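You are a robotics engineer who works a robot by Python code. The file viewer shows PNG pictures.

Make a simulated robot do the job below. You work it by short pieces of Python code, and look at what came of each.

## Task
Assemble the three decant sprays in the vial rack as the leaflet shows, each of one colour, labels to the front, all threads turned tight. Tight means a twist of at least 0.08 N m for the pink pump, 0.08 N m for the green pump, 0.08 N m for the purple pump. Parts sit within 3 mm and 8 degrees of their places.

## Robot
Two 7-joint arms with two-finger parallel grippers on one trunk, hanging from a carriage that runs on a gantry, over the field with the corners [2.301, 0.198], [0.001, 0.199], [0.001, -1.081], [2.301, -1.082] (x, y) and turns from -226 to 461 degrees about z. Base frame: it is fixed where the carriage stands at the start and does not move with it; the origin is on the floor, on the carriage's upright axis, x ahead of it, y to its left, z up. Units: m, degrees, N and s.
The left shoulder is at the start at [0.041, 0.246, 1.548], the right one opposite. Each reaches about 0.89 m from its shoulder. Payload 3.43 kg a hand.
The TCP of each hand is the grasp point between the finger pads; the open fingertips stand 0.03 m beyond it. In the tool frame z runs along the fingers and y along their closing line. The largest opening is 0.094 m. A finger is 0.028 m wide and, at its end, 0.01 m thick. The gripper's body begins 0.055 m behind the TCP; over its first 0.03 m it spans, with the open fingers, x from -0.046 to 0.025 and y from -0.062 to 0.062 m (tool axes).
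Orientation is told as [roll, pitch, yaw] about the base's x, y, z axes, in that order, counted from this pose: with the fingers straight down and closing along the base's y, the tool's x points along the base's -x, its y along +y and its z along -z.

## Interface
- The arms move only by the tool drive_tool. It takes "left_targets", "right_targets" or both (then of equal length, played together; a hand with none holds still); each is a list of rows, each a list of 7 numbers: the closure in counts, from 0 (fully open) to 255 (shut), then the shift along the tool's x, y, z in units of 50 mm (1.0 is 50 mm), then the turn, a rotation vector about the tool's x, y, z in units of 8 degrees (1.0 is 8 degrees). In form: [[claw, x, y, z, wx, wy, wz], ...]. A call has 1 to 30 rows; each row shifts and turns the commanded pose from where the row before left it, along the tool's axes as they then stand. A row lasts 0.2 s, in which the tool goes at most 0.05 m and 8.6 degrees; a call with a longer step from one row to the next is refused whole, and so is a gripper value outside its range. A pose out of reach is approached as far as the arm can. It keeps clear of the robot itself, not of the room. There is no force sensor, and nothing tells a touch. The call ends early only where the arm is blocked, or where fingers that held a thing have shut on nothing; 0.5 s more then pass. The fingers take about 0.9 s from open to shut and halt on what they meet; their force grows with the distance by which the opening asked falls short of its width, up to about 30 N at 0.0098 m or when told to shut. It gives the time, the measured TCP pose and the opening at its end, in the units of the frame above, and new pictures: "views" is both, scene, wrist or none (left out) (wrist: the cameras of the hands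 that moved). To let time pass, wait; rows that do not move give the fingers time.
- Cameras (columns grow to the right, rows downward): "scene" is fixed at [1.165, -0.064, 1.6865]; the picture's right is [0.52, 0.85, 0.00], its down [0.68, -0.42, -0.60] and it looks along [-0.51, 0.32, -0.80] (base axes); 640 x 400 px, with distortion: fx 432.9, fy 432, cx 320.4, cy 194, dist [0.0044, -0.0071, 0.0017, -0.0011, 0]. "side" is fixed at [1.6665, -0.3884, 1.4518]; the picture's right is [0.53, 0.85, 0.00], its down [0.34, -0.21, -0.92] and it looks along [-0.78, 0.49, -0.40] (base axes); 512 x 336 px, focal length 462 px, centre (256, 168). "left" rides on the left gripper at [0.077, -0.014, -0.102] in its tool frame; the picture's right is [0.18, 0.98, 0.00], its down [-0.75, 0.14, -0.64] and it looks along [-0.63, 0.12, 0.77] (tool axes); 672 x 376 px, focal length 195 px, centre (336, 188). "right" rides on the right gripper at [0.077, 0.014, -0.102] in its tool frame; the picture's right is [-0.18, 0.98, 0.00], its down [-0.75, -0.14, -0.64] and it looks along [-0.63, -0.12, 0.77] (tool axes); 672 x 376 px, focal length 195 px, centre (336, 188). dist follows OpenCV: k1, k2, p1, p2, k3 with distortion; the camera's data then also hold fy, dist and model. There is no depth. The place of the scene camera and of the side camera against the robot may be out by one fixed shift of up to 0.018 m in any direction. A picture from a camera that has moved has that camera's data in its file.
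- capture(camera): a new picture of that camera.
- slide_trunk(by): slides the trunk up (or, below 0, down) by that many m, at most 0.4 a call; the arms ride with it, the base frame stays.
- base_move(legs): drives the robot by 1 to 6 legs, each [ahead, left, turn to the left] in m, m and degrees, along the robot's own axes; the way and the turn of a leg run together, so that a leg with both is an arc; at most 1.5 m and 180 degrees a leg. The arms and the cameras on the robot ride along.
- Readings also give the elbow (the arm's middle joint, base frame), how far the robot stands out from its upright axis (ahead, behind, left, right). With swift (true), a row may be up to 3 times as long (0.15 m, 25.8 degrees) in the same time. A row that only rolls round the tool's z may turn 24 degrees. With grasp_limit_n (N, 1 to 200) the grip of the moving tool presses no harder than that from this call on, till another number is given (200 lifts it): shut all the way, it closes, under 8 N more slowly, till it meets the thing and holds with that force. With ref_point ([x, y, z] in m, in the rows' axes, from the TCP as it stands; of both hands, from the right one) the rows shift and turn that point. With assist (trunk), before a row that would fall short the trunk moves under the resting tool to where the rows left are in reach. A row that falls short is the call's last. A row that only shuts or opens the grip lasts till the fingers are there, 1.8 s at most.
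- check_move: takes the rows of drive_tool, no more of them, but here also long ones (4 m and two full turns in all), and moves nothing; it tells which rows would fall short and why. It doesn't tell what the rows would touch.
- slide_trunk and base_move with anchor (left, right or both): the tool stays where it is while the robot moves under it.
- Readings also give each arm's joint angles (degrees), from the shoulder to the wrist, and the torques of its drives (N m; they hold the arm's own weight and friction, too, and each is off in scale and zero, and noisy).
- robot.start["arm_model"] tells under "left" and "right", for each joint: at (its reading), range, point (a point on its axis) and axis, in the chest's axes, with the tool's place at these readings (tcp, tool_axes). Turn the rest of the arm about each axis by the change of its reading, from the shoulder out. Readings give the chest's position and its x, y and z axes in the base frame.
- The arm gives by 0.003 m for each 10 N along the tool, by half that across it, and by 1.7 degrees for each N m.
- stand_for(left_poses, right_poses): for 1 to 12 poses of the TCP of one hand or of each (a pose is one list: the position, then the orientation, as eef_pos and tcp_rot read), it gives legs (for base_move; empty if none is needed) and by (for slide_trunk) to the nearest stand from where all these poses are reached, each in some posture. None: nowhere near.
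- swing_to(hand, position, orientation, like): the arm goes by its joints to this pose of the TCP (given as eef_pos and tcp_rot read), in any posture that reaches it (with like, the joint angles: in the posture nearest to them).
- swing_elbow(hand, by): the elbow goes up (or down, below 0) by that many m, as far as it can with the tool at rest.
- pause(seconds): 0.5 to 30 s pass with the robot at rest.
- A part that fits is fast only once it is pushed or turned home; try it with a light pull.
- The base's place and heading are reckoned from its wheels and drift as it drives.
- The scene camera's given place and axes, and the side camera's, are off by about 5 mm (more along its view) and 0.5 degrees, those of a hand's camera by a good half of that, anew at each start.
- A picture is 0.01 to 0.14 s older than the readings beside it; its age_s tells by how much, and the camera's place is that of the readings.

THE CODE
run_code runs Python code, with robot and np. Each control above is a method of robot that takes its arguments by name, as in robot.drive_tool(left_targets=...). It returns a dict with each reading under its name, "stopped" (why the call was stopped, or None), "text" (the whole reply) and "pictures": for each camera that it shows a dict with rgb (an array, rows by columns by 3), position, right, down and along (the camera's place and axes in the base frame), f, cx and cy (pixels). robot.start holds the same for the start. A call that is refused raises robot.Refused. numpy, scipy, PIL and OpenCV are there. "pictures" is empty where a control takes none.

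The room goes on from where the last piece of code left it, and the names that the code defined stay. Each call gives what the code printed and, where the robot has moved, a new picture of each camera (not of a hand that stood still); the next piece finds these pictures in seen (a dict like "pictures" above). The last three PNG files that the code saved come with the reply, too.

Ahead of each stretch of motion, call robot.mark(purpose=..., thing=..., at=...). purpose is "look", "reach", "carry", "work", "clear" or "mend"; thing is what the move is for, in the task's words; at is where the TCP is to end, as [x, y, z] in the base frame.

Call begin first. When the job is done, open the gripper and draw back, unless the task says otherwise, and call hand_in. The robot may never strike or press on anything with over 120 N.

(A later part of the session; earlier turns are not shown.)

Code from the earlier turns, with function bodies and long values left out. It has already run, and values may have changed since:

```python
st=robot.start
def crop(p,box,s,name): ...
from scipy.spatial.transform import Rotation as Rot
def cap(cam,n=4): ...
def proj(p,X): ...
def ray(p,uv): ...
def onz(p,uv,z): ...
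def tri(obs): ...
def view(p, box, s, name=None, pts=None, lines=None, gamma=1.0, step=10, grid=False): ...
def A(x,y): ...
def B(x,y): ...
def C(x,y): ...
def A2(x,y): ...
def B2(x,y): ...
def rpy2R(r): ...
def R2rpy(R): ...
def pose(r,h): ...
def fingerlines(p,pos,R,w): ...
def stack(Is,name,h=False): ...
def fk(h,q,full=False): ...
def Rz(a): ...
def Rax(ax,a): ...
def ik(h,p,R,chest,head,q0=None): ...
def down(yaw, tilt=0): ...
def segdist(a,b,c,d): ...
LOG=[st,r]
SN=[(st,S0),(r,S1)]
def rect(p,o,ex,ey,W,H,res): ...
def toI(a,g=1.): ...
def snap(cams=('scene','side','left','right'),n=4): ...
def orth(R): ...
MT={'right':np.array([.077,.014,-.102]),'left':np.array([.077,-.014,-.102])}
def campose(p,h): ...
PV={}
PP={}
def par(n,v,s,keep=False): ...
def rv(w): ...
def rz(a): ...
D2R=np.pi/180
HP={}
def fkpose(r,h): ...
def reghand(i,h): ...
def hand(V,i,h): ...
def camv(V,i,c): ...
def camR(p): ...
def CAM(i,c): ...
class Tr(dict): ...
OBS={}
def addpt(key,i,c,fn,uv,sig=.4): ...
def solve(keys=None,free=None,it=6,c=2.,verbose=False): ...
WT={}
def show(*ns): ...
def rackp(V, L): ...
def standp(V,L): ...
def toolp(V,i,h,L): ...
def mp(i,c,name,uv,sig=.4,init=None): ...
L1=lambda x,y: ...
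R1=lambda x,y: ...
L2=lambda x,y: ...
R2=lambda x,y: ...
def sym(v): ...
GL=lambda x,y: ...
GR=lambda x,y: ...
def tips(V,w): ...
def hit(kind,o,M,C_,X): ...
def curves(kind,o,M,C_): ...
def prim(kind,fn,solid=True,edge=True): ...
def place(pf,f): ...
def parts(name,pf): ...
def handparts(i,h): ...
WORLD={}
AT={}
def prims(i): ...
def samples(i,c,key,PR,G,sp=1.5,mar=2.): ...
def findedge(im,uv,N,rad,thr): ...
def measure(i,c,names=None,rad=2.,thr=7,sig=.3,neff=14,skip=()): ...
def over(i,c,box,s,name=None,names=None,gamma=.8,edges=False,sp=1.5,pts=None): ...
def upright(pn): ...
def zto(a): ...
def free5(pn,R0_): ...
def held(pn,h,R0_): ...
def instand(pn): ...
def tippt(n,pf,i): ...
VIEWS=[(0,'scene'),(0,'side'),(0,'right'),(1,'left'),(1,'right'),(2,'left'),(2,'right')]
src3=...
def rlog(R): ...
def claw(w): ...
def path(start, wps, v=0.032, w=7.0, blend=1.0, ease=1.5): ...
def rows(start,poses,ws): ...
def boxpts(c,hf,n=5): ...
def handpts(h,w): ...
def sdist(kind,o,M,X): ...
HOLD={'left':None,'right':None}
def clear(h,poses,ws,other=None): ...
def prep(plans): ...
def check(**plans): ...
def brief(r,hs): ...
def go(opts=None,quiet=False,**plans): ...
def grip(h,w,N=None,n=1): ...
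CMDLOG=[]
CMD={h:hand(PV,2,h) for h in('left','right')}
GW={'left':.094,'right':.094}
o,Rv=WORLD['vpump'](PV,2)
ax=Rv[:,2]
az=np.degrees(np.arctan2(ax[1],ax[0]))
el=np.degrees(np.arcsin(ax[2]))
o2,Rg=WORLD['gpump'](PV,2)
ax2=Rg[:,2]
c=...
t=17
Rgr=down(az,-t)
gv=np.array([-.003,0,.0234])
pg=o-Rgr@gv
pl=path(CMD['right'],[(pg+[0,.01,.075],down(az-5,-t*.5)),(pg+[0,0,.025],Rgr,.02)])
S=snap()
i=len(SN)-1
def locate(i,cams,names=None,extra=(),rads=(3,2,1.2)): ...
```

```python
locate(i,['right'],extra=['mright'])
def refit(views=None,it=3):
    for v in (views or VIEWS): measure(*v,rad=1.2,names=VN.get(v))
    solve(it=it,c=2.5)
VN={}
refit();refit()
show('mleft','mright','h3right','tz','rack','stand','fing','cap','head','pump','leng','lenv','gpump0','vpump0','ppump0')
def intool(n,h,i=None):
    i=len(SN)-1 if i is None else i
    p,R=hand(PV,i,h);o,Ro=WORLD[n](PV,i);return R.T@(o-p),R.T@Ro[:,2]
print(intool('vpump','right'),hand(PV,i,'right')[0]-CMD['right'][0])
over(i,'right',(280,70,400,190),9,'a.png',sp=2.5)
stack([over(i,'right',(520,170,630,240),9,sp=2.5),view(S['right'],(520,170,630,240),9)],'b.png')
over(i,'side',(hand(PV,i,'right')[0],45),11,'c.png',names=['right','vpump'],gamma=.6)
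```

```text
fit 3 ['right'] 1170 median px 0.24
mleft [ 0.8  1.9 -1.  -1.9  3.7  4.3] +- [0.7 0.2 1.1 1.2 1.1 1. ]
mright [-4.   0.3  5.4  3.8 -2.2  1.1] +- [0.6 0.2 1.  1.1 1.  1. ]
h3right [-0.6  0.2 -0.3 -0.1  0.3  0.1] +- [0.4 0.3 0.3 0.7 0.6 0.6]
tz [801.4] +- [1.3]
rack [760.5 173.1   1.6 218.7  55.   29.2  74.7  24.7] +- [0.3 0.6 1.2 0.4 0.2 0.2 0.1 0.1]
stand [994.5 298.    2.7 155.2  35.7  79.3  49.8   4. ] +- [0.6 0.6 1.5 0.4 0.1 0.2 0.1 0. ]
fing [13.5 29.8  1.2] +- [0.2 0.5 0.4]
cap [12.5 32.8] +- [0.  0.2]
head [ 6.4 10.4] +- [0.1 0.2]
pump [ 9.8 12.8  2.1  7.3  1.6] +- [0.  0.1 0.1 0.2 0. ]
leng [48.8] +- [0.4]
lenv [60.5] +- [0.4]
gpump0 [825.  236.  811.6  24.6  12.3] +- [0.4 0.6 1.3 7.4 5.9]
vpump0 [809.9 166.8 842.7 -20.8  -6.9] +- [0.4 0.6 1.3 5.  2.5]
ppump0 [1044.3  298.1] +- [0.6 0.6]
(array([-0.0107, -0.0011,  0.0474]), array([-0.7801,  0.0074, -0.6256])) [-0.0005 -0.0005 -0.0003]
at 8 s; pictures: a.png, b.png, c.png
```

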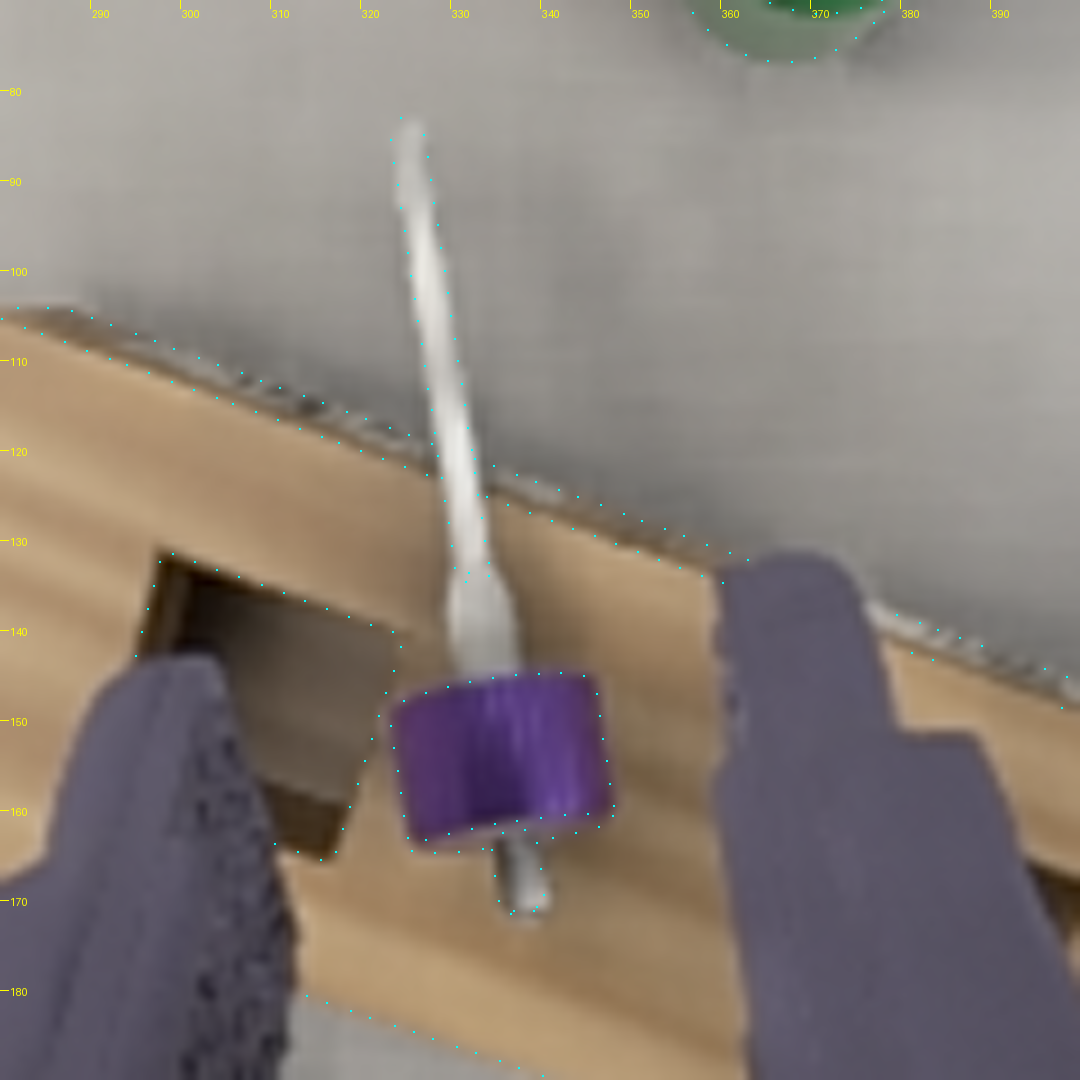

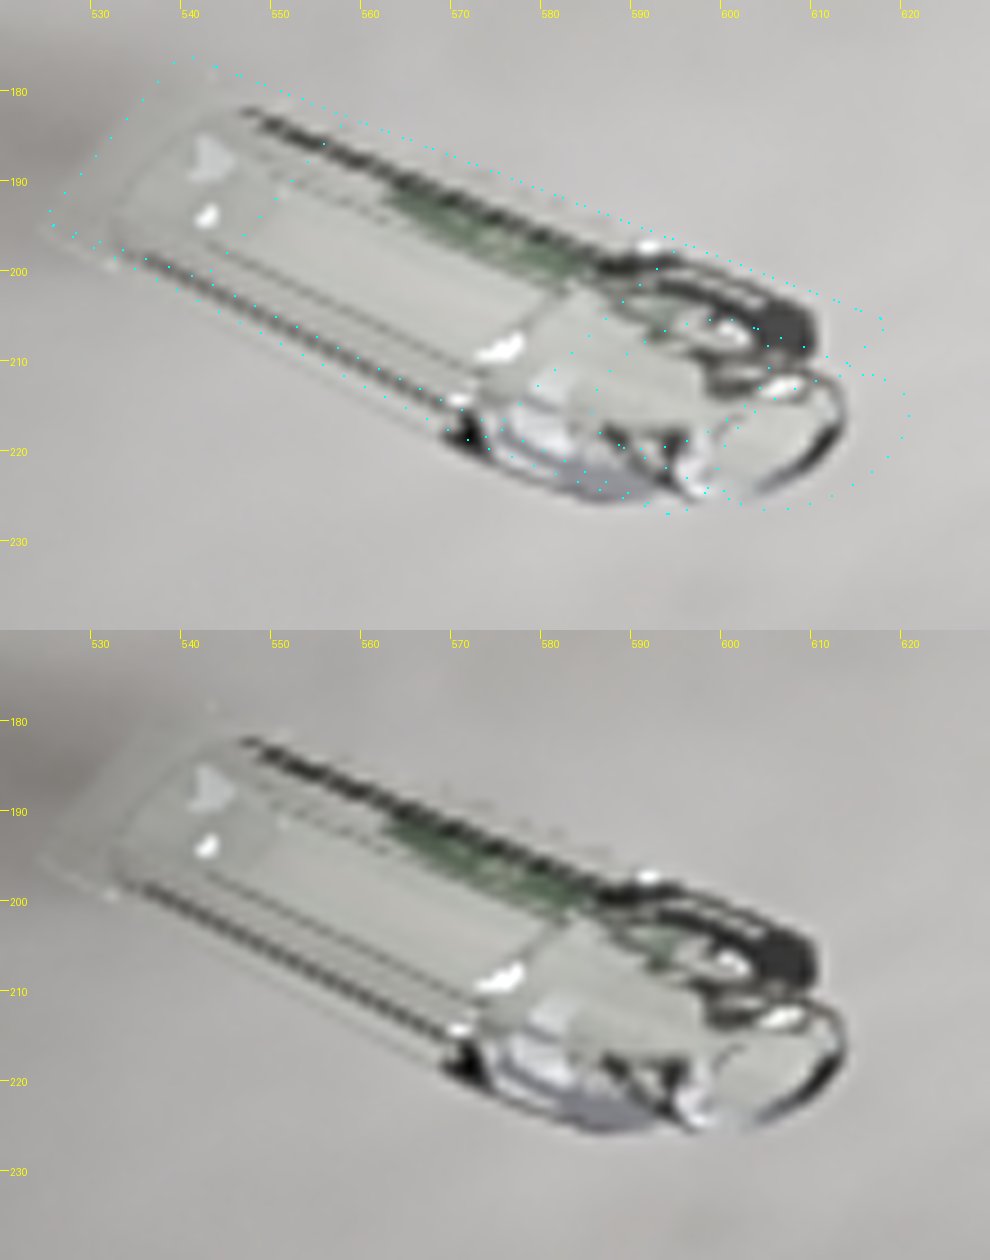

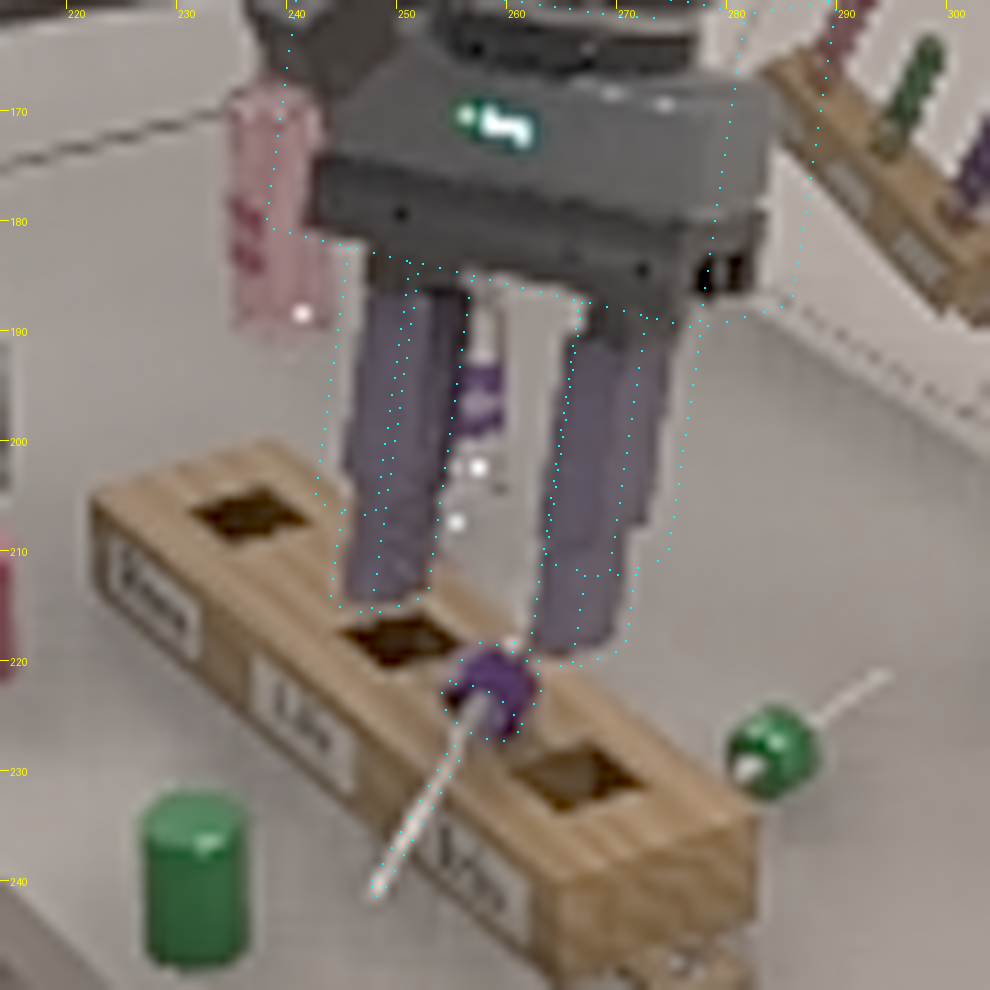

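```python
par('fing',[.014,.0295,0.],[.0007,.0015,.0015],keep=True)
print(proj(CAM(3,'side'),toolp(PV,3,'right',sym(PV['g_scr2']))),(214+643/11,160+270/11),(214+401/11,160+213/11))
addpt('scr',3,'side',lambda V:toolp(V,3,'right',sym(V['g_scr2'])),[(214+643/11,160+270/11),(214+401/11,160+213/11)],.35)
refit()
show('mleft','mright','h3right','tz','fing','g_cor','vpump0')
print(intool('vpump','right'))
```

```text
[[272.3947 184.6304]
 [244.2812 178.184 ]] (272.45454545454544, 184.54545454545456) (250.45454545454544, 179.36363636363637)
mleft [ 0.6  1.8 -1.8 -1.6  3.6  4.2] +- [0.6 0.2 1.1 1.2 1.  1. ]
mright [-4.1  0.4  4.5  3.9 -2.   1. ] +- [0.6 0.2 1.1 1.1 1.  1. ]
h3right [-0.5  0.1 -0.3 -0.   0.3  0.1] +- [0.4 0.3 0.3 0.6 0.6 0.6]
tz [802.4] +- [1.3]
fing [13.4 28.6  1.1] +- [0.2 1.  0.4]
g_cor [ 23.3  47.5 -56.3] +- [0.6 0.5 1. ]
vpump0 [809.8 167.  843.7 -21.   -6.9] +- [0.3 0.6 1.3 5.  2.5]
(array([-0.0108, -0.0011,  0.0465]), array([-0.7802,  0.0072, -0.6254]))
at 8 s; pictures: none, as the robot has not moved
```

```python
addpt('scr',3,'side',lambda V:toolp(V,3,'right',np.array([sym(V['g_scr2'])[0],V['g_scr1']])),[(214+643/11,160+270/11),(214+401/11,160+213/11)],.35)
solve(it=2,c=2.5);show('tz','mright','vpump0')
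def err(h,i=None):
    i=len(SN)-1 if i is None else i
    return hand(PV,i,h)[0]-CMD[h][0]
o,_=WORLD['vpump'](PV,3);pg=o-Rgr@gv-err('right')
pl=path(CMD['right'],[(pg,Rgr,.012)]);print(clear('right',pl,[.038]*len(pl)))
go(right=(pl,.038))
grip('right',0,N=15)
```

```text
tz [802.1] +- [1.3]
mright [-4.2  0.3  4.7  3.7 -2.1  0.9] +- [0.6 0.2 1.1 1.1 1.  1. ]
vpump0 [809.8 167.1 843.4 -21.1  -6.9] +- [0.3 0.6 1.3 5.  2.5]
{'vpump': (8.7, 4), 'rack': (2.8, 4)}
right t 9.5 pos [0.8095 0.1709 0.8664] [-0.1, 16.9, 119.1] eef-cmd [ 1.3 -0.2 -0.5] fk-cmd [0.1 0.8 1.1] rot [ 0.13 -0.03 -0.14] w 0.0379 
   q [-1.5, 1.5, -40.5, 81.3, -7.7, -96.0, 4.6] tau [7.78, -5.77, 0.71, 7.52, -0.07, -0.27, 0.0] trunk 0.06
{"right joints allow a turn about the tool's z of": [240.0, -240.0]}
right t 11.0 pos [0.8095 0.171  0.8663] [-0.1, 16.9, 119.1] eef-cmd [ 1.3 -0.1 -0.6] fk-cmd [0.3 0.4 0.6] rot [ 0.13 -0.03 -0.14] w 0.0192 
   q [-1.5, 1.5, -40.5, 81.2, -7.7, -96.0, 4.6] tau [7.34, -5.45, 0.91, 7.24, -0.03, -0.36, -0.05] trunk 0.06
{"right joints allow a turn about the tool's z of": [240.0, -240.0]}
at 11 s; pictures: scene, right, side
```

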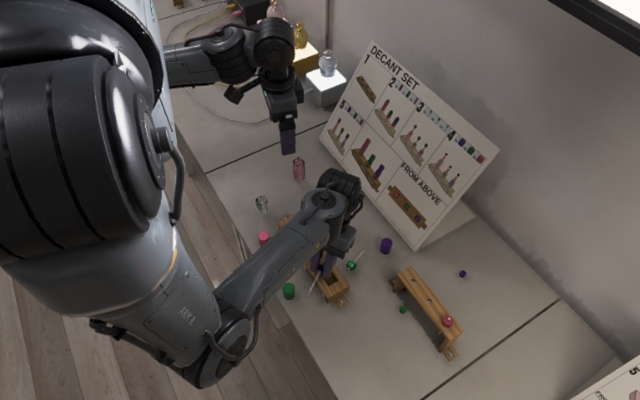

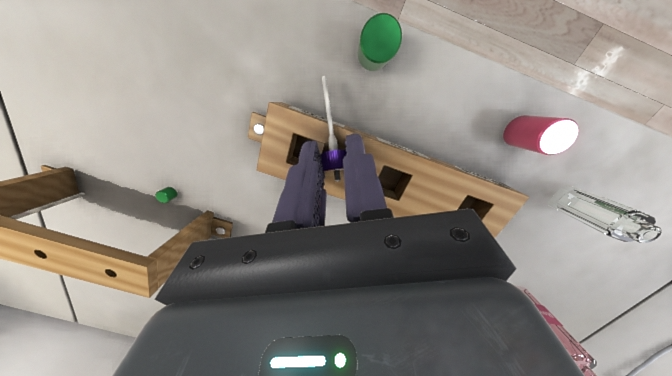

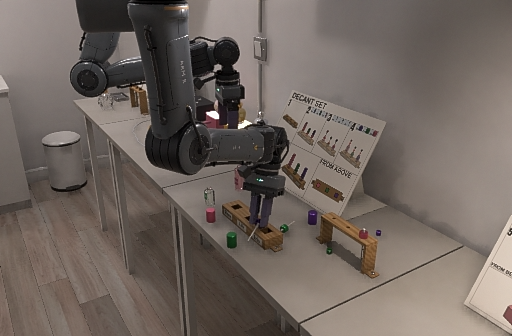

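```python
S=snap();i=len(SN)-1
def take(n,h,i,tag=''):
    # the thing rides with the hand from snapshot i on; first guess: where it lay
    others=[k for k in WORLD if k!=n];prims(i);locate(i,[h],names=others)
    p,R=hand(PV,i,h);o,Ro=WORLD[n](PV,i);g=R.T@(o-p);print('before closing',g);pn=n+'_in'+tag
    par(pn,np.r_[g*[1,0,1],0,0],[.0015,.0004,.001,.03,.03]);Rl=R.T@Ro
    a=Rl[:,2]*[1,0,1];a/=np.linalg.norm(a);w=np.cross(Rl[:,2],a);Rl=rv(w)@Rl
    if n[1:]=='vial': Rl=orth(np.round(Rl))
    WORLD[n]=held(pn,h,Rl);AT[i][n]=WORLD[n];HOLD[h]=n
    locate(i,[h],extra=[pn]);show(pn);print(intool(n,h))
take('vpump','right',i)
over(i,'right',(280,60,400,190),8,'a.png',sp=2.5)
def holdpose(h,target,yaw):
    # hand pose that puts the held thing upright with its origin at target
    g,a=intool(HOLD[h],h);t=np.degrees(np.arctan2(-a[0],-a[2]));R=down(yaw,t);R=rv(np.cross(R@a,[0,0,1]))@R
    return np.array(target)-R@g,R
pw,Rw=holdpose('right',(0.985,0.165,0.955),105);print(pw,R2rpy(Rw))
plR=path(CMD['right'],[(CMD['right'][0]+[0,0,.035],Rgr,.02),(CMD['right'][0]+[.05,-.005,.075],down(116,0)),(pw,Rw)])
og,Rg=WORLD['gpump'](PV,i);azg=np.degrees(np.arctan2(Rg[1,2],Rg[0,2]));Rgl=down(azg,-25);gg=np.array([-.002,0,.027]);pgl=og-Rgl@gg
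plL=path(CMD['left'],[((0.70,0.215,1.0),down(0,0)),(pgl+[0,0,.065],down(azg+8,-17)),(pgl+[0,0,.035],Rgl,.02)],w=7.8)
c=check(right=(plR,0),left=(plL,.038));print(clear('left',[(pgl,Rgl)],[.038],[(pw,Rw)]))
```

```text
snap 4
fit 4 ['right'] 1160 median px 0.21
before closing [-0.0029  0.0012  0.0246]
fit 4 ['right'] 1303 median px 0.21
vpump_in [ -2.7  -0.1  24.5 -30.3  -5.5] +- [0.3 0.1 0.6 8.4 4.1]
(array([-0.0027, -0.0001,  0.0245]), array([-0.798 , -0.0101, -0.6026]))
[0.9903 0.1445 0.9676] [ -0.9609 -52.9395 105.7669]
rows 22
right clearance {'rack': (8.1, 0), 'held-rack': (5.3, 0), 'held-table': (23.6, 0)}
left clearance {'rack': (18.1, 21), 'otherhand': (20.9, 21), 'gpump': (23.7, 21)}
left hand would fall short: row 2, 3, 4, 5, 6, 7, 8, 9, 10, 11, 12, 13, 14, 15, 16, 17, 18, 19, 20, 21, 22 (row 2: the arm would meet the robot's body; short by 0.008 m and 5.0 degrees; the last pose is in reach with the trunk moved by -0.3 m; with assist the robot looks for a place from which the rows are in reach)
{'rack': (0.4, 0), 'gpump': (9.2, 0), 'table': (2.4, 0), 'otherhand': (18.1, 0)}
at 11 s; pictures: scene, side, a.png
```

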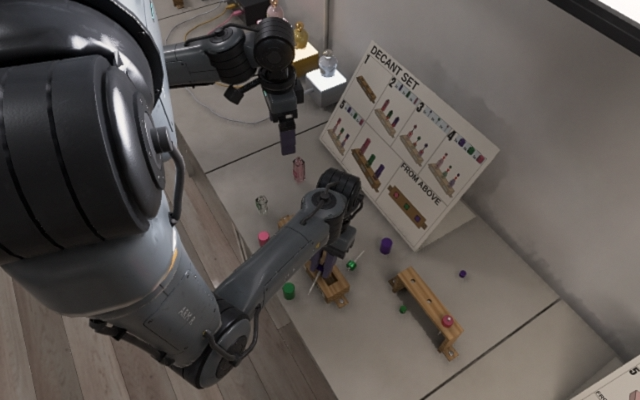

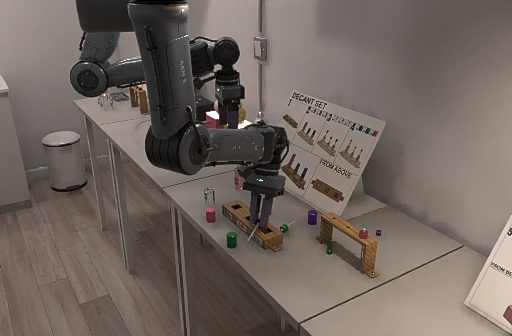

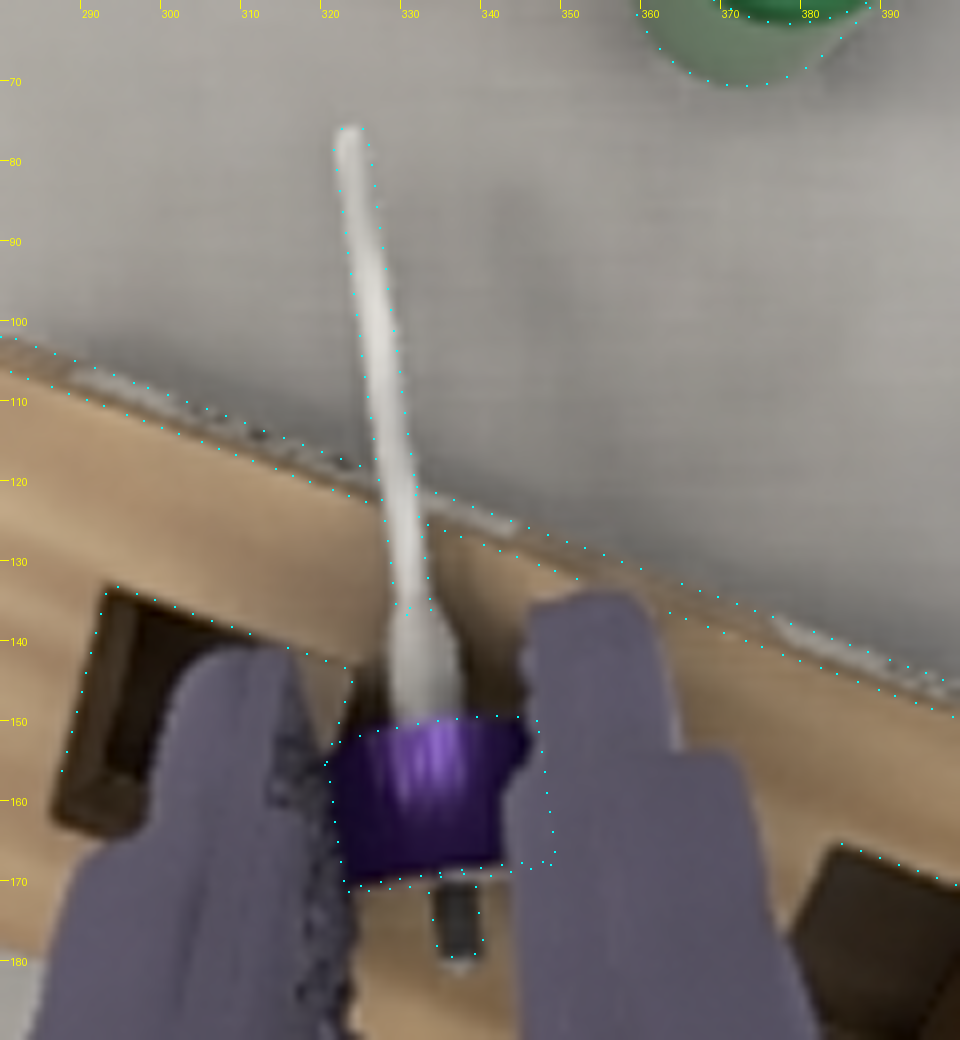

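```python
pw,Rw=holdpose('right',(1.0,0.17,0.955),108)
for t,xg,zg in((25,-.003,.0265),(20,.001,.027),(20,-.002,.026),(18,-.001,.026),(15,.002,.026)):
    Rgl=down(azg,-t);gg=np.array([xg,0,zg]);pgl=og-Rgl@gg
    print(t,xg,clear('left',[(pgl,Rgl)],[.032],[(pw,Rw)]),'drop',round(((.03-zg)*np.sin(t*D2R)+(.014-xg)*np.cos(t*D2R)-.0064)*1000,1))
Rgl=down(azg,-20);gg=np.array([-.001,0,.0263]);pgl=og-Rgl@gg
plR=path(CMD['right'],[(CMD['right'][0]+[0,0,.035],Rgr,.02),(CMD['right'][0]+[.05,-.005,.075],down(116,0)),(pw,Rw)])
plL=path(CMD['left'],[((0.61,0.205,0.975),down(72,0)),((0.72,0.215,0.945),down(0,0)),(pgl-Rgl[:,2]*.06+[0,0,.01],down(azg+8,-13)),(pgl-Rgl[:,2]*.03,Rgl,.02)],w=7.8)
c=check(right=(plR,0),left=(plL+[(pgl,Rgl)],.032))
```

```text
25 -0.003 {'rack': (2.5, 0), 'gpump': (6.2, 0), 'table': (2.4, 0)} drop 10.5
20 0.001 {'rack': (0.4, 0), 'gpump': (6.3, 0), 'table': (2.2, 0)} drop 6.8
20 -0.002 {'rack': (3.3, 0), 'gpump': (6.2, 0), 'table': (2.3, 0)} drop 10.0
18 -0.001 {'rack': (3.2, 0), 'gpump': (6.2, 0), 'table': (2.4, 0)} drop 9.1
15 0.002 {'rack': (1.7, 0), 'gpump': (6.3, 0), 'table': (2.2, 0)} drop 6.2
rows 25
right clearance {'rack': (8.0, 0), 'held-rack': (5.3, 0), 'held-table': (23.6, 0)}
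left clearance {'rack': (2.4, 24), 'gpump': (6.2, 24), 'table': (2.3, 24)}
every row is in reach
at 11 s; pictures: scene, side
```

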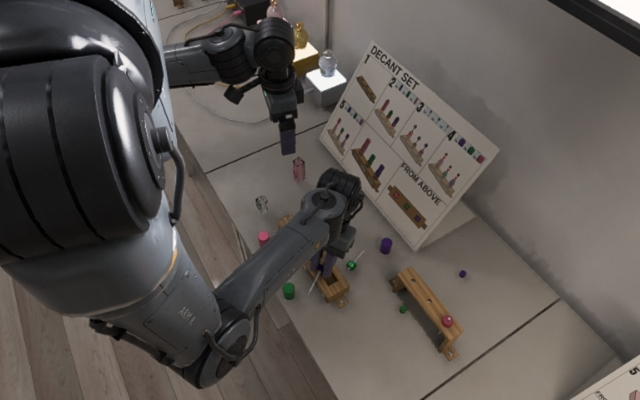

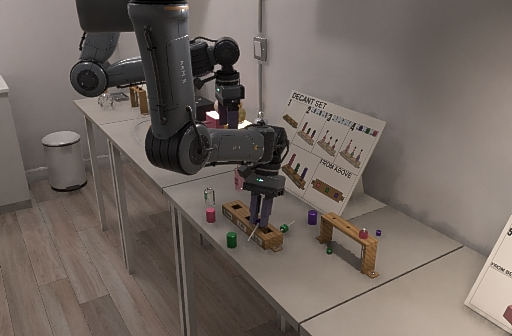

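```python
Rgl=down(azg,-18);gg=np.array([-.001,0,.0262]);pgl=og-Rgl@gg
plL=path(CMD['left'],[((0.61,0.205,0.975),down(72,0)),((0.72,0.215,0.945),down(0,0)),(pgl-Rgl[:,2]*.05+[0,0,.02],down(azg+8,-13)),(pgl+[0,0,.028],Rgl,.02)],w=7.8)
robot.mark(purpose='carry',thing='purple pump',at=pw.tolist())
go(right=(plR,0))
c=check(left=(plL,.032));assert 'every row' in c['text']
robot.mark(purpose='reach',thing='green pump',at=pgl.tolist())
go(left=(plL,.032))
S=snap();i=len(SN)-1
locate(i,['left','right'],extra=['mleft','mright']);refit();refit()
show('mleft','mright','h%dleft'%i,'h%dright'%i,'tz','rack','stand','fing','gpump0','vpump_in')
print(intool('gpump','left'),err('left'),err('right'))
stack([over(i,'left',(240,70,440,230),5,sp=2.5),over(i,'right',(270,0,672,200),3,sp=2.5)],'a.png')
```

```text
right t 14.3 pos [1.0077 0.1496 0.9672] [-1.0, -53.1, 108.5] eef-cmd [ 1.3 -0.2 -0.4] fk-cmd [ 0.8 -0.4 -0.1] rot [ 0.16  0.03 -0.3 ] w 0.0191 
   q [-37.5, 1.3, 19.9, 111.8, -48.1, -18.1, -2.4] tau [-1.77, 2.45, 2.55, 7.61, -0.08, 0.73, 0.01] trunk 0.06
{"right joints allow a turn about the tool's z of": [90.0, -200.0]}
rows 25
left clearance {'rack': (14.5, 23), 'gpump': (16.9, 24)}
every row is in reach
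left t 19.7 pos [0.827 0.229 0.864] [0.0, 18.1, -71.2] eef-cmd [-0.3 -0.6 -1.5] fk-cmd [ 0.2  0.1 -0.6] rot [ 0.09  0.03 -0.39] w 0.0317 
   q [25.1, 2.9, -76.8, 69.8, -35.9, -76.5, -37.7] tau [11.74, -7.38, 4.23, 7.27, 0.27, -0.24, -0.08] trunk 0.06
{"left joints allow a turn about the tool's z of": [210.0, -190.0]}
snap 5
fit 5 ['left', 'right'] 2288 median px 0.21
mleft [ 0.7  1.9 -0.7 -0.5  3.4 10.4] +- [0.3 0.1 0.5 0.8 0.7 0.8]
mright [-4.2  0.3  5.7  5.  -1.  -1.4] +- [0.3 0.1 0.5 0.7 0.7 0.6]
h5left [ 0.4 -0.2  1.   0.  -0.5  0.9] +- [0.2 0.4 0.3 0.6 0.6 0.5]
h5right [-0.4  1.   0.1  0.3  0.  -0.4] +- [0.3 0.4 0.3 0.6 0.6 0.6]
tz [800.7] +- [0.5]
rack [761.2 173.4  -0.3 218.5  55.2  29.6  74.6  24.9] +- [0.2 0.3 0.8 0.3 0.1 0.1 0.1 0.1]
stand [995.  297.5  -0.8 154.8  35.6  79.3  49.6   4.1] +- [0.3 0.3 1.  0.3 0.1 0.1 0.1 0. ]
fing [13.4 29.3  0.9] +- [0.2 0.6 0.2]
gpump0 [825.4 236.7 810.5  48.8  15.6] +- [0.2 0.3 0.5 6.3 3.3]
vpump_in [ -2.9  -0.2  25.6 -43.   -9.6] +- [0.4 0.1 0.6 7.3 3.6]
(array([-0.0099,  0.0004,  0.0542]), array([-0.9615,  0.0004, -0.2748])) [ 0.0001 -0.     -0.0004] [ 0.0003  0.0003 -0.0007]
at 20 s; pictures: scene, right, left, side, a.png
```

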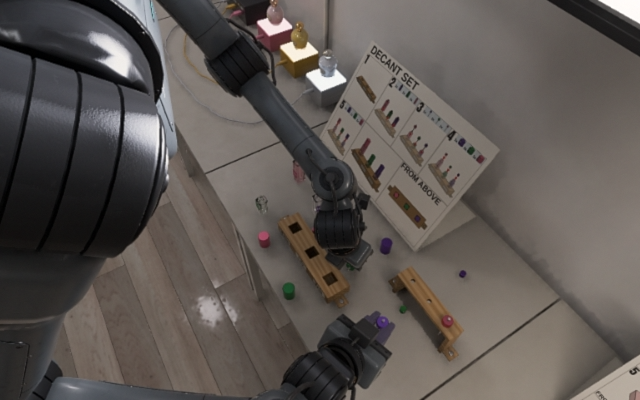

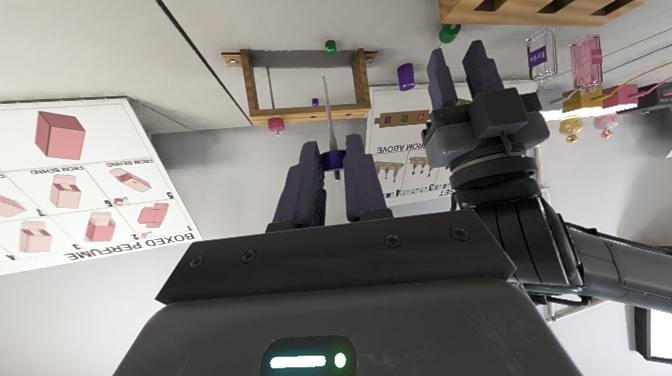

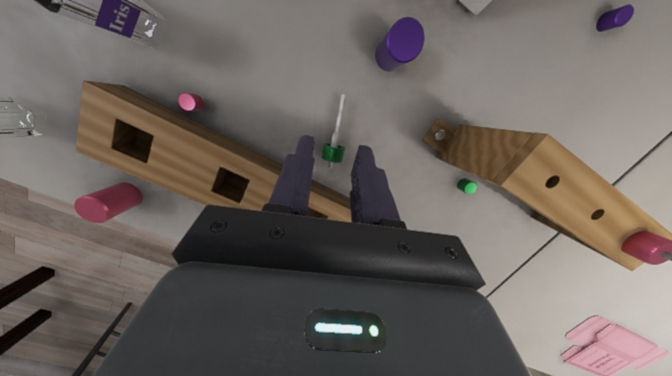

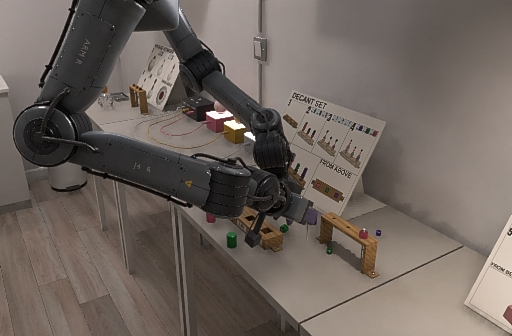

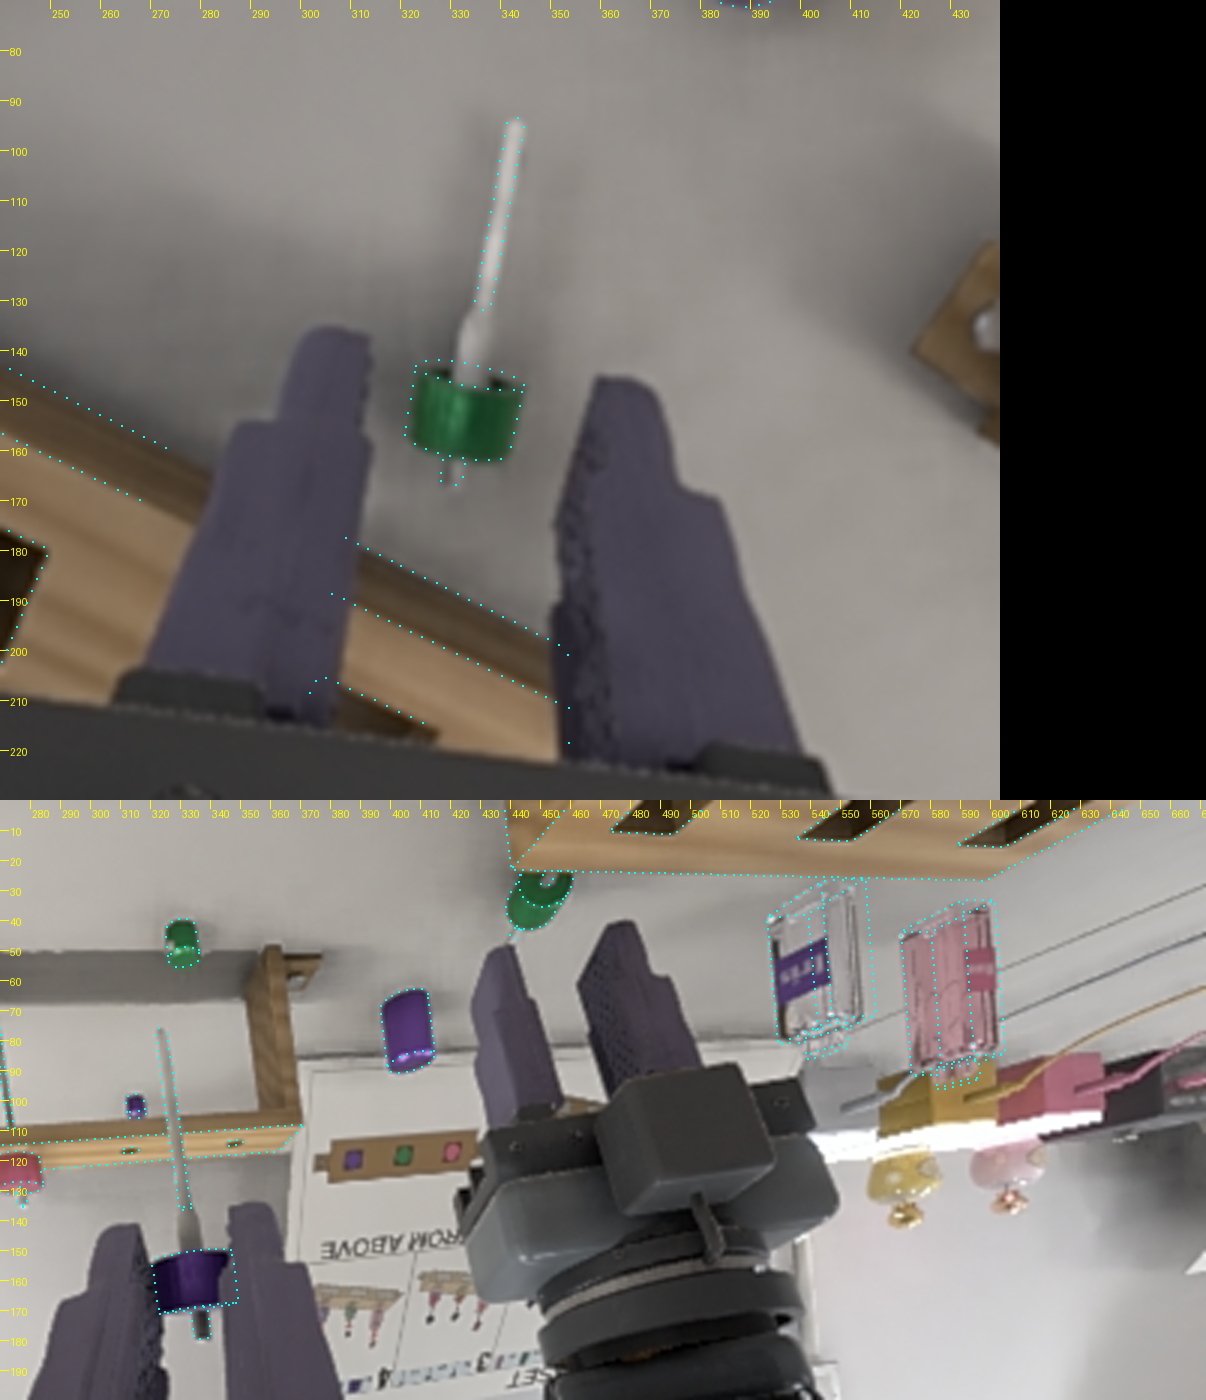

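```python
import copy
def stats():
    for v in VIEWS:
        e=np.concatenate([OBS[k](PV) for k in OBS if k[:2]==v and k in WT]);print(v,len(e),round(float(np.median(np.abs(e))*.3),3),end='; ')
    print()
stats();bak=copy.deepcopy(PV);bakP=copy.deepcopy(PP)
camv0=camv
def camv(V,i,c):
    q=camv0(V,i,c)
    if c in('left','right'):
        k=V['k'+c];q['f']=q['f']*(1+k[0]);q['cx']=q['cx']+k[1]*1000;q['cy']=q['cy']+k[2]*1000;q['dist']=(k[3],0,0,0,0)
    return q
for c in('left','right'):par('k'+c,[0,0,0,0],[.01,.002,.002,.01])
for (j,h) in HP: PP['h%d%s'%(j,h)][1][3:]=.2*D2R
refit();refit();stats()
show('kleft','kright','mleft','mright','tz','rack','stand','fing','gpump0',*['h%d%s'%v for v in VIEWS if v in HP])
print(intool('gpump','left'))
```

```text
(0, 'scene') 649 0.152; (0, 'side') 444 0.143; (0, 'right') 8 0.217; (1, 'left') 665 0.363; (1, 'right') 343 0.116; (2, 'left') 773 0.411; (2, 'right') 403 0.115; (3, 'right') 1169 0.175; (4, 'right') 1231 0.255; (5, 'left') 1494 0.167; (5, 'right') 822 0.178; 
(0, 'scene') 645 0.149; (0, 'side') 442 0.142; Traceback (most recent call last):
  File "code25", line 16, in <module>
    refit();refit();stats()
                    ~~~~~^^
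  File "code25", line 5, in stats
    e=np.concatenate([OBS[k](PV) for k in OBS if k[:2]==v and k in WT]);print(v,len(e),round(float(np.median(np.abs(e))*.3),3),end='; ')
ValueError: need at least one array to concatenate
at 20 s; pictures: none, as the robot has not moved
```

```python
VIEWS.remove((0,'right'));stats()
show('kleft','kright','mleft','mright','tz','rack','stand','fing','gpump0',*['h%d%s'%v for v in VIEWS if v in HP])
print(intool('gpump','left'))
over(2,'left',(100,0,320,150),6,'a.png',edges=True)
```

```text
(0, 'scene') 645 0.149; (0, 'side') 442 0.142; (1, 'left') 778 0.234; (1, 'right') 343 0.126; (2, 'left') 843 0.332; (2, 'right') 402 0.104; (3, 'right') 1170 0.178; (4, 'right') 1254 0.213; (5, 'left') 1496 0.164; (5, 'right') 811 0.177; 
kleft [-3.4 -0.3  0.5 -0.4] +- [1.9 0.3 0.3 0.4]
kright [-2.8  0.2  0.4 -0.2] +- [1.9 0.2 0.3 0.5]
mleft [ 0.1  1.6 -1.5 -0.   2.6  4.8] +- [0.3 0.2 0.6 1.9 1.8 1.4]
mright [-4.6  0.5  4.9  5.4 -0.9  0.2] +- [0.3 0.2 0.6 1.7 1.6 1.2]
tz [800.8] +- [0.5]
rack [760.7 172.8   0.3 219.3  55.3  29.6  75.   24.9] +- [0.2 0.3 1.3 0.3 0.1 0.1 0.1 0.1]
stand [995.6 297.5  -0.  155.9  35.8  79.6  50.    4.1] +- [0.4 0.3 1.4 0.3 0.1 0.2 0.1 0. ]
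fing [13.4 28.5  1. ] +- [0.2 0.6 0.2]
gpump0 [825.3 236.2 810.7  38.5  15.8] +- [0.2 0.3 0.5 5.9 3.5]
h1left [ 0.5 -0.1 -0.2 -1.4  0.6 -1.5] +- [0.4 0.4 0.4 1.9 1.7 1.7]
h1right [ 0.4  0.2  0.4  0.1 -1.  -0.8] +- [0.4 0.4 0.3 1.9 1.8 1.6]
h2left [-1.  -0.  -0.2 -2.2 -2.6  2.3] +- [0.3 0.4 0.4 2.  1.7 1.7]
h2right [ 0.5 -0.8 -0.2 -0.8 -0.2 -1.4] +- [0.3 0.3 0.3 1.8 1.7 1.5]
h3right [-0.2 -0.7 -1.  -0.3  1.7 -0.7] +- [0.2 0.3 0.3 1.7 1.5 1.3]
h4right [-0.1  1.   0.2 -2.1  2.9 -0.1] +- [0.2 0.3 0.3 1.8 1.5 1.3]
h5left [-0.1 -0.1  0.8 -2.3  1.2  6. ] +- [0.3 0.4 0.3 1.9 1.7 1.6]
h5right [-0.1  0.5  0.2  2.5  1.8 -0.5] +- [0.4 0.4 0.4 1.7 1.3 1.7]
(array([-0.0103,  0.0007,  0.0537]), array([-0.9593, -0.001 , -0.2825]))
at 20 s; pictures: a.png
```

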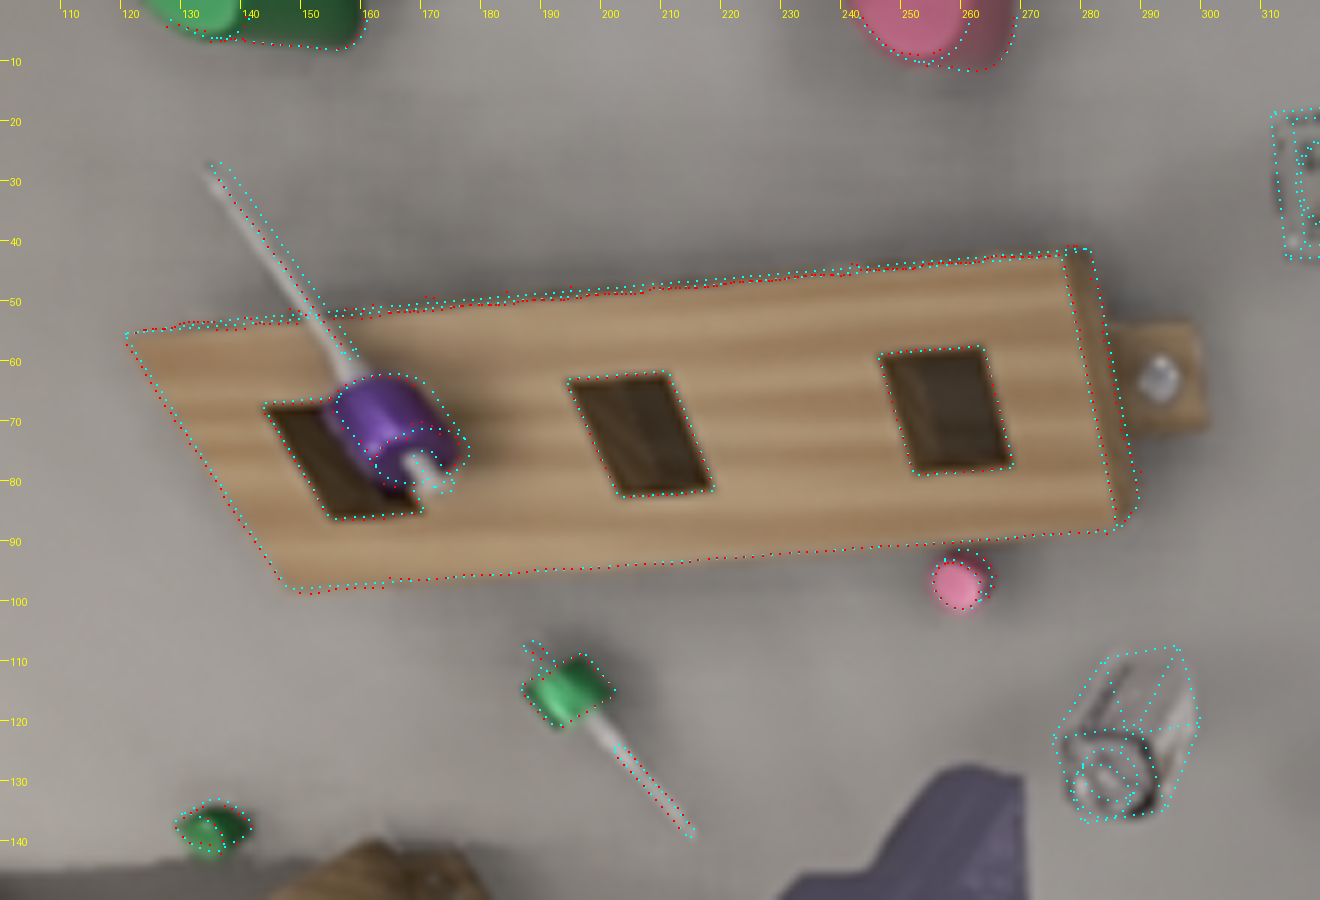

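```python
for c in('left','right'):par('k'+c,[0,0,0,0],[.002,.0004,.0004,.0003],keep=True)
reghand0=reghand
def reghand(i,h):
    if (i,h) in HP: return
    reghand0(i,h);PP['h%d%s'%(i,h)][1][3:]=.18*D2R
# the purple pump may have crept between the early pictures: give it a pose of its own there
par('vpump00',PV['vpump0'],[.003]*3+[.05]*2);Rv0=zto(PV['pvpump']-PV['pvtip'])
for j in(0,1,2):
    AT[j]['vpump']=free5('vpump00',Rv0)
    for k in [k for k in OBS if k[0]==j and k[2] in('vtip','vpump')]: OBS.pop(k)
for v in VIEWS: measure(*v,rad=2.5)
solve(it=3,c=5);refit();refit();stats();show('vpump00','vpump0','tz','mleft','mright','gpump0','h5left')
og,_=WORLD['gpump'](PV,5);pgl=og-Rgl@gg-err('left')
pl=path(CMD['left'],[(pgl,Rgl,.012)]);cl=clear('left',pl,[.032]*len(pl));print(cl,pgl)
assert min(v[0] for v in cl.values())>1.5
go(left=(pl,.032))
grip('left',0,N=15)
S=snap();i=len(SN)-1
take('gpump','left',i);locate(i,['right'])
stack([over(i,'left',(280,70,400,200),7,sp=2.5),over(i,'right',(400,0,500,80),7,sp=2.5)],'a.png',True)
```

```text
(0, 'scene') 647 0.138; (0, 'side') 444 0.132; (1, 'left') 778 0.212; (1, 'right') 342 0.122; (2, 'left') 916 0.199; (2, 'right') 402 0.105; (3, 'right') 1166 0.154; (4, 'right') 1308 0.159; (5, 'left') 1492 0.167; (5, 'right') 814 0.172; 
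vpump00 [810.  166.7 841.7  26.1  32.6] +- [0.3 0.3 0.5 7.8 3.9]
vpump0 [810.2 166.1 841.8 -62.8 -26.8] +- [ 0.3  0.5  1.4 16.   7.6]
tz [800.3] +- [0.5]
mleft [ 0.6  1.7 -1.5 -0.4  3.1  3.9] +- [0.3 0.2 0.6 1.8 1.7 1.4]
mright [-4.2  0.6  5.   4.9 -0.3  0.3] +- [0.3 0.2 0.5 1.6 1.5 1.2]
gpump0 [825.4 236.1 810.3  32.5  14.2] +- [0.2 0.3 0.5 5.7 3.5]
h5left [-0.1 -0.   0.7 -1.8  0.8  7.2] +- [0.3 0.4 0.3 1.9 1.6 1.6]
{'rack': (3.2, 4), 'gpump': (5.9, 4), 'table': (3.0, 4)} [0.8281 0.2292 0.8362]
left t 21.0 pos [0.8289 0.2291 0.8359] [-0.1, 18.0, -71.0] eef-cmd [ 0.8 -0.1 -0.3] fk-cmd [ 0.9 -1.1 -0.4] rot [-0.03  0.09 -0.16] w 0.0317 
   q [26.6, 0.7, -81.6, 62.7, -31.6, -71.0, -38.1] tau [11.88, -7.53, 4.28, 7.21, 0.23, -0.34, -0.04] trunk 0.06
{"left joints allow a turn about the tool's z of": [210.0, -160.0]}
left t 22.1 pos [0.8287 0.2299 0.8358] [-0.1, 18.0, -71.0] eef-cmd [ 0.6  0.7 -0.4] fk-cmd [-0.8 -0.3 -0.8] rot [-0.03  0.09 -0.16] w 0.0197 
   q [26.6, 0.9, -81.6, 62.8, -31.6, -71.0, -38.1] tau [11.45, -7.6, 4.14, 6.84, 0.27, -0.24, -0.04] trunk 0.06
{"left joints allow a turn about the tool's z of": [210.0, -160.0]}
snap 6
fit 6 ['left'] 1352 median px 0.18
before closing [-0.0007 -0.0005  0.0263]
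fit 6 ['left'] 1467 median px 0.18
gpump_in [-1.2  0.1 27.3 22.  16.6] +- [ 0.4  0.1  0.7 10.5  5.5]
(array([-0.0012,  0.0001,  0.0273]), array([-0.9644,  0.0085, -0.2641]))
fit 6 ['right'] 775 median px 0.17
at 22 s; pictures: scene, left, side, a.png
```

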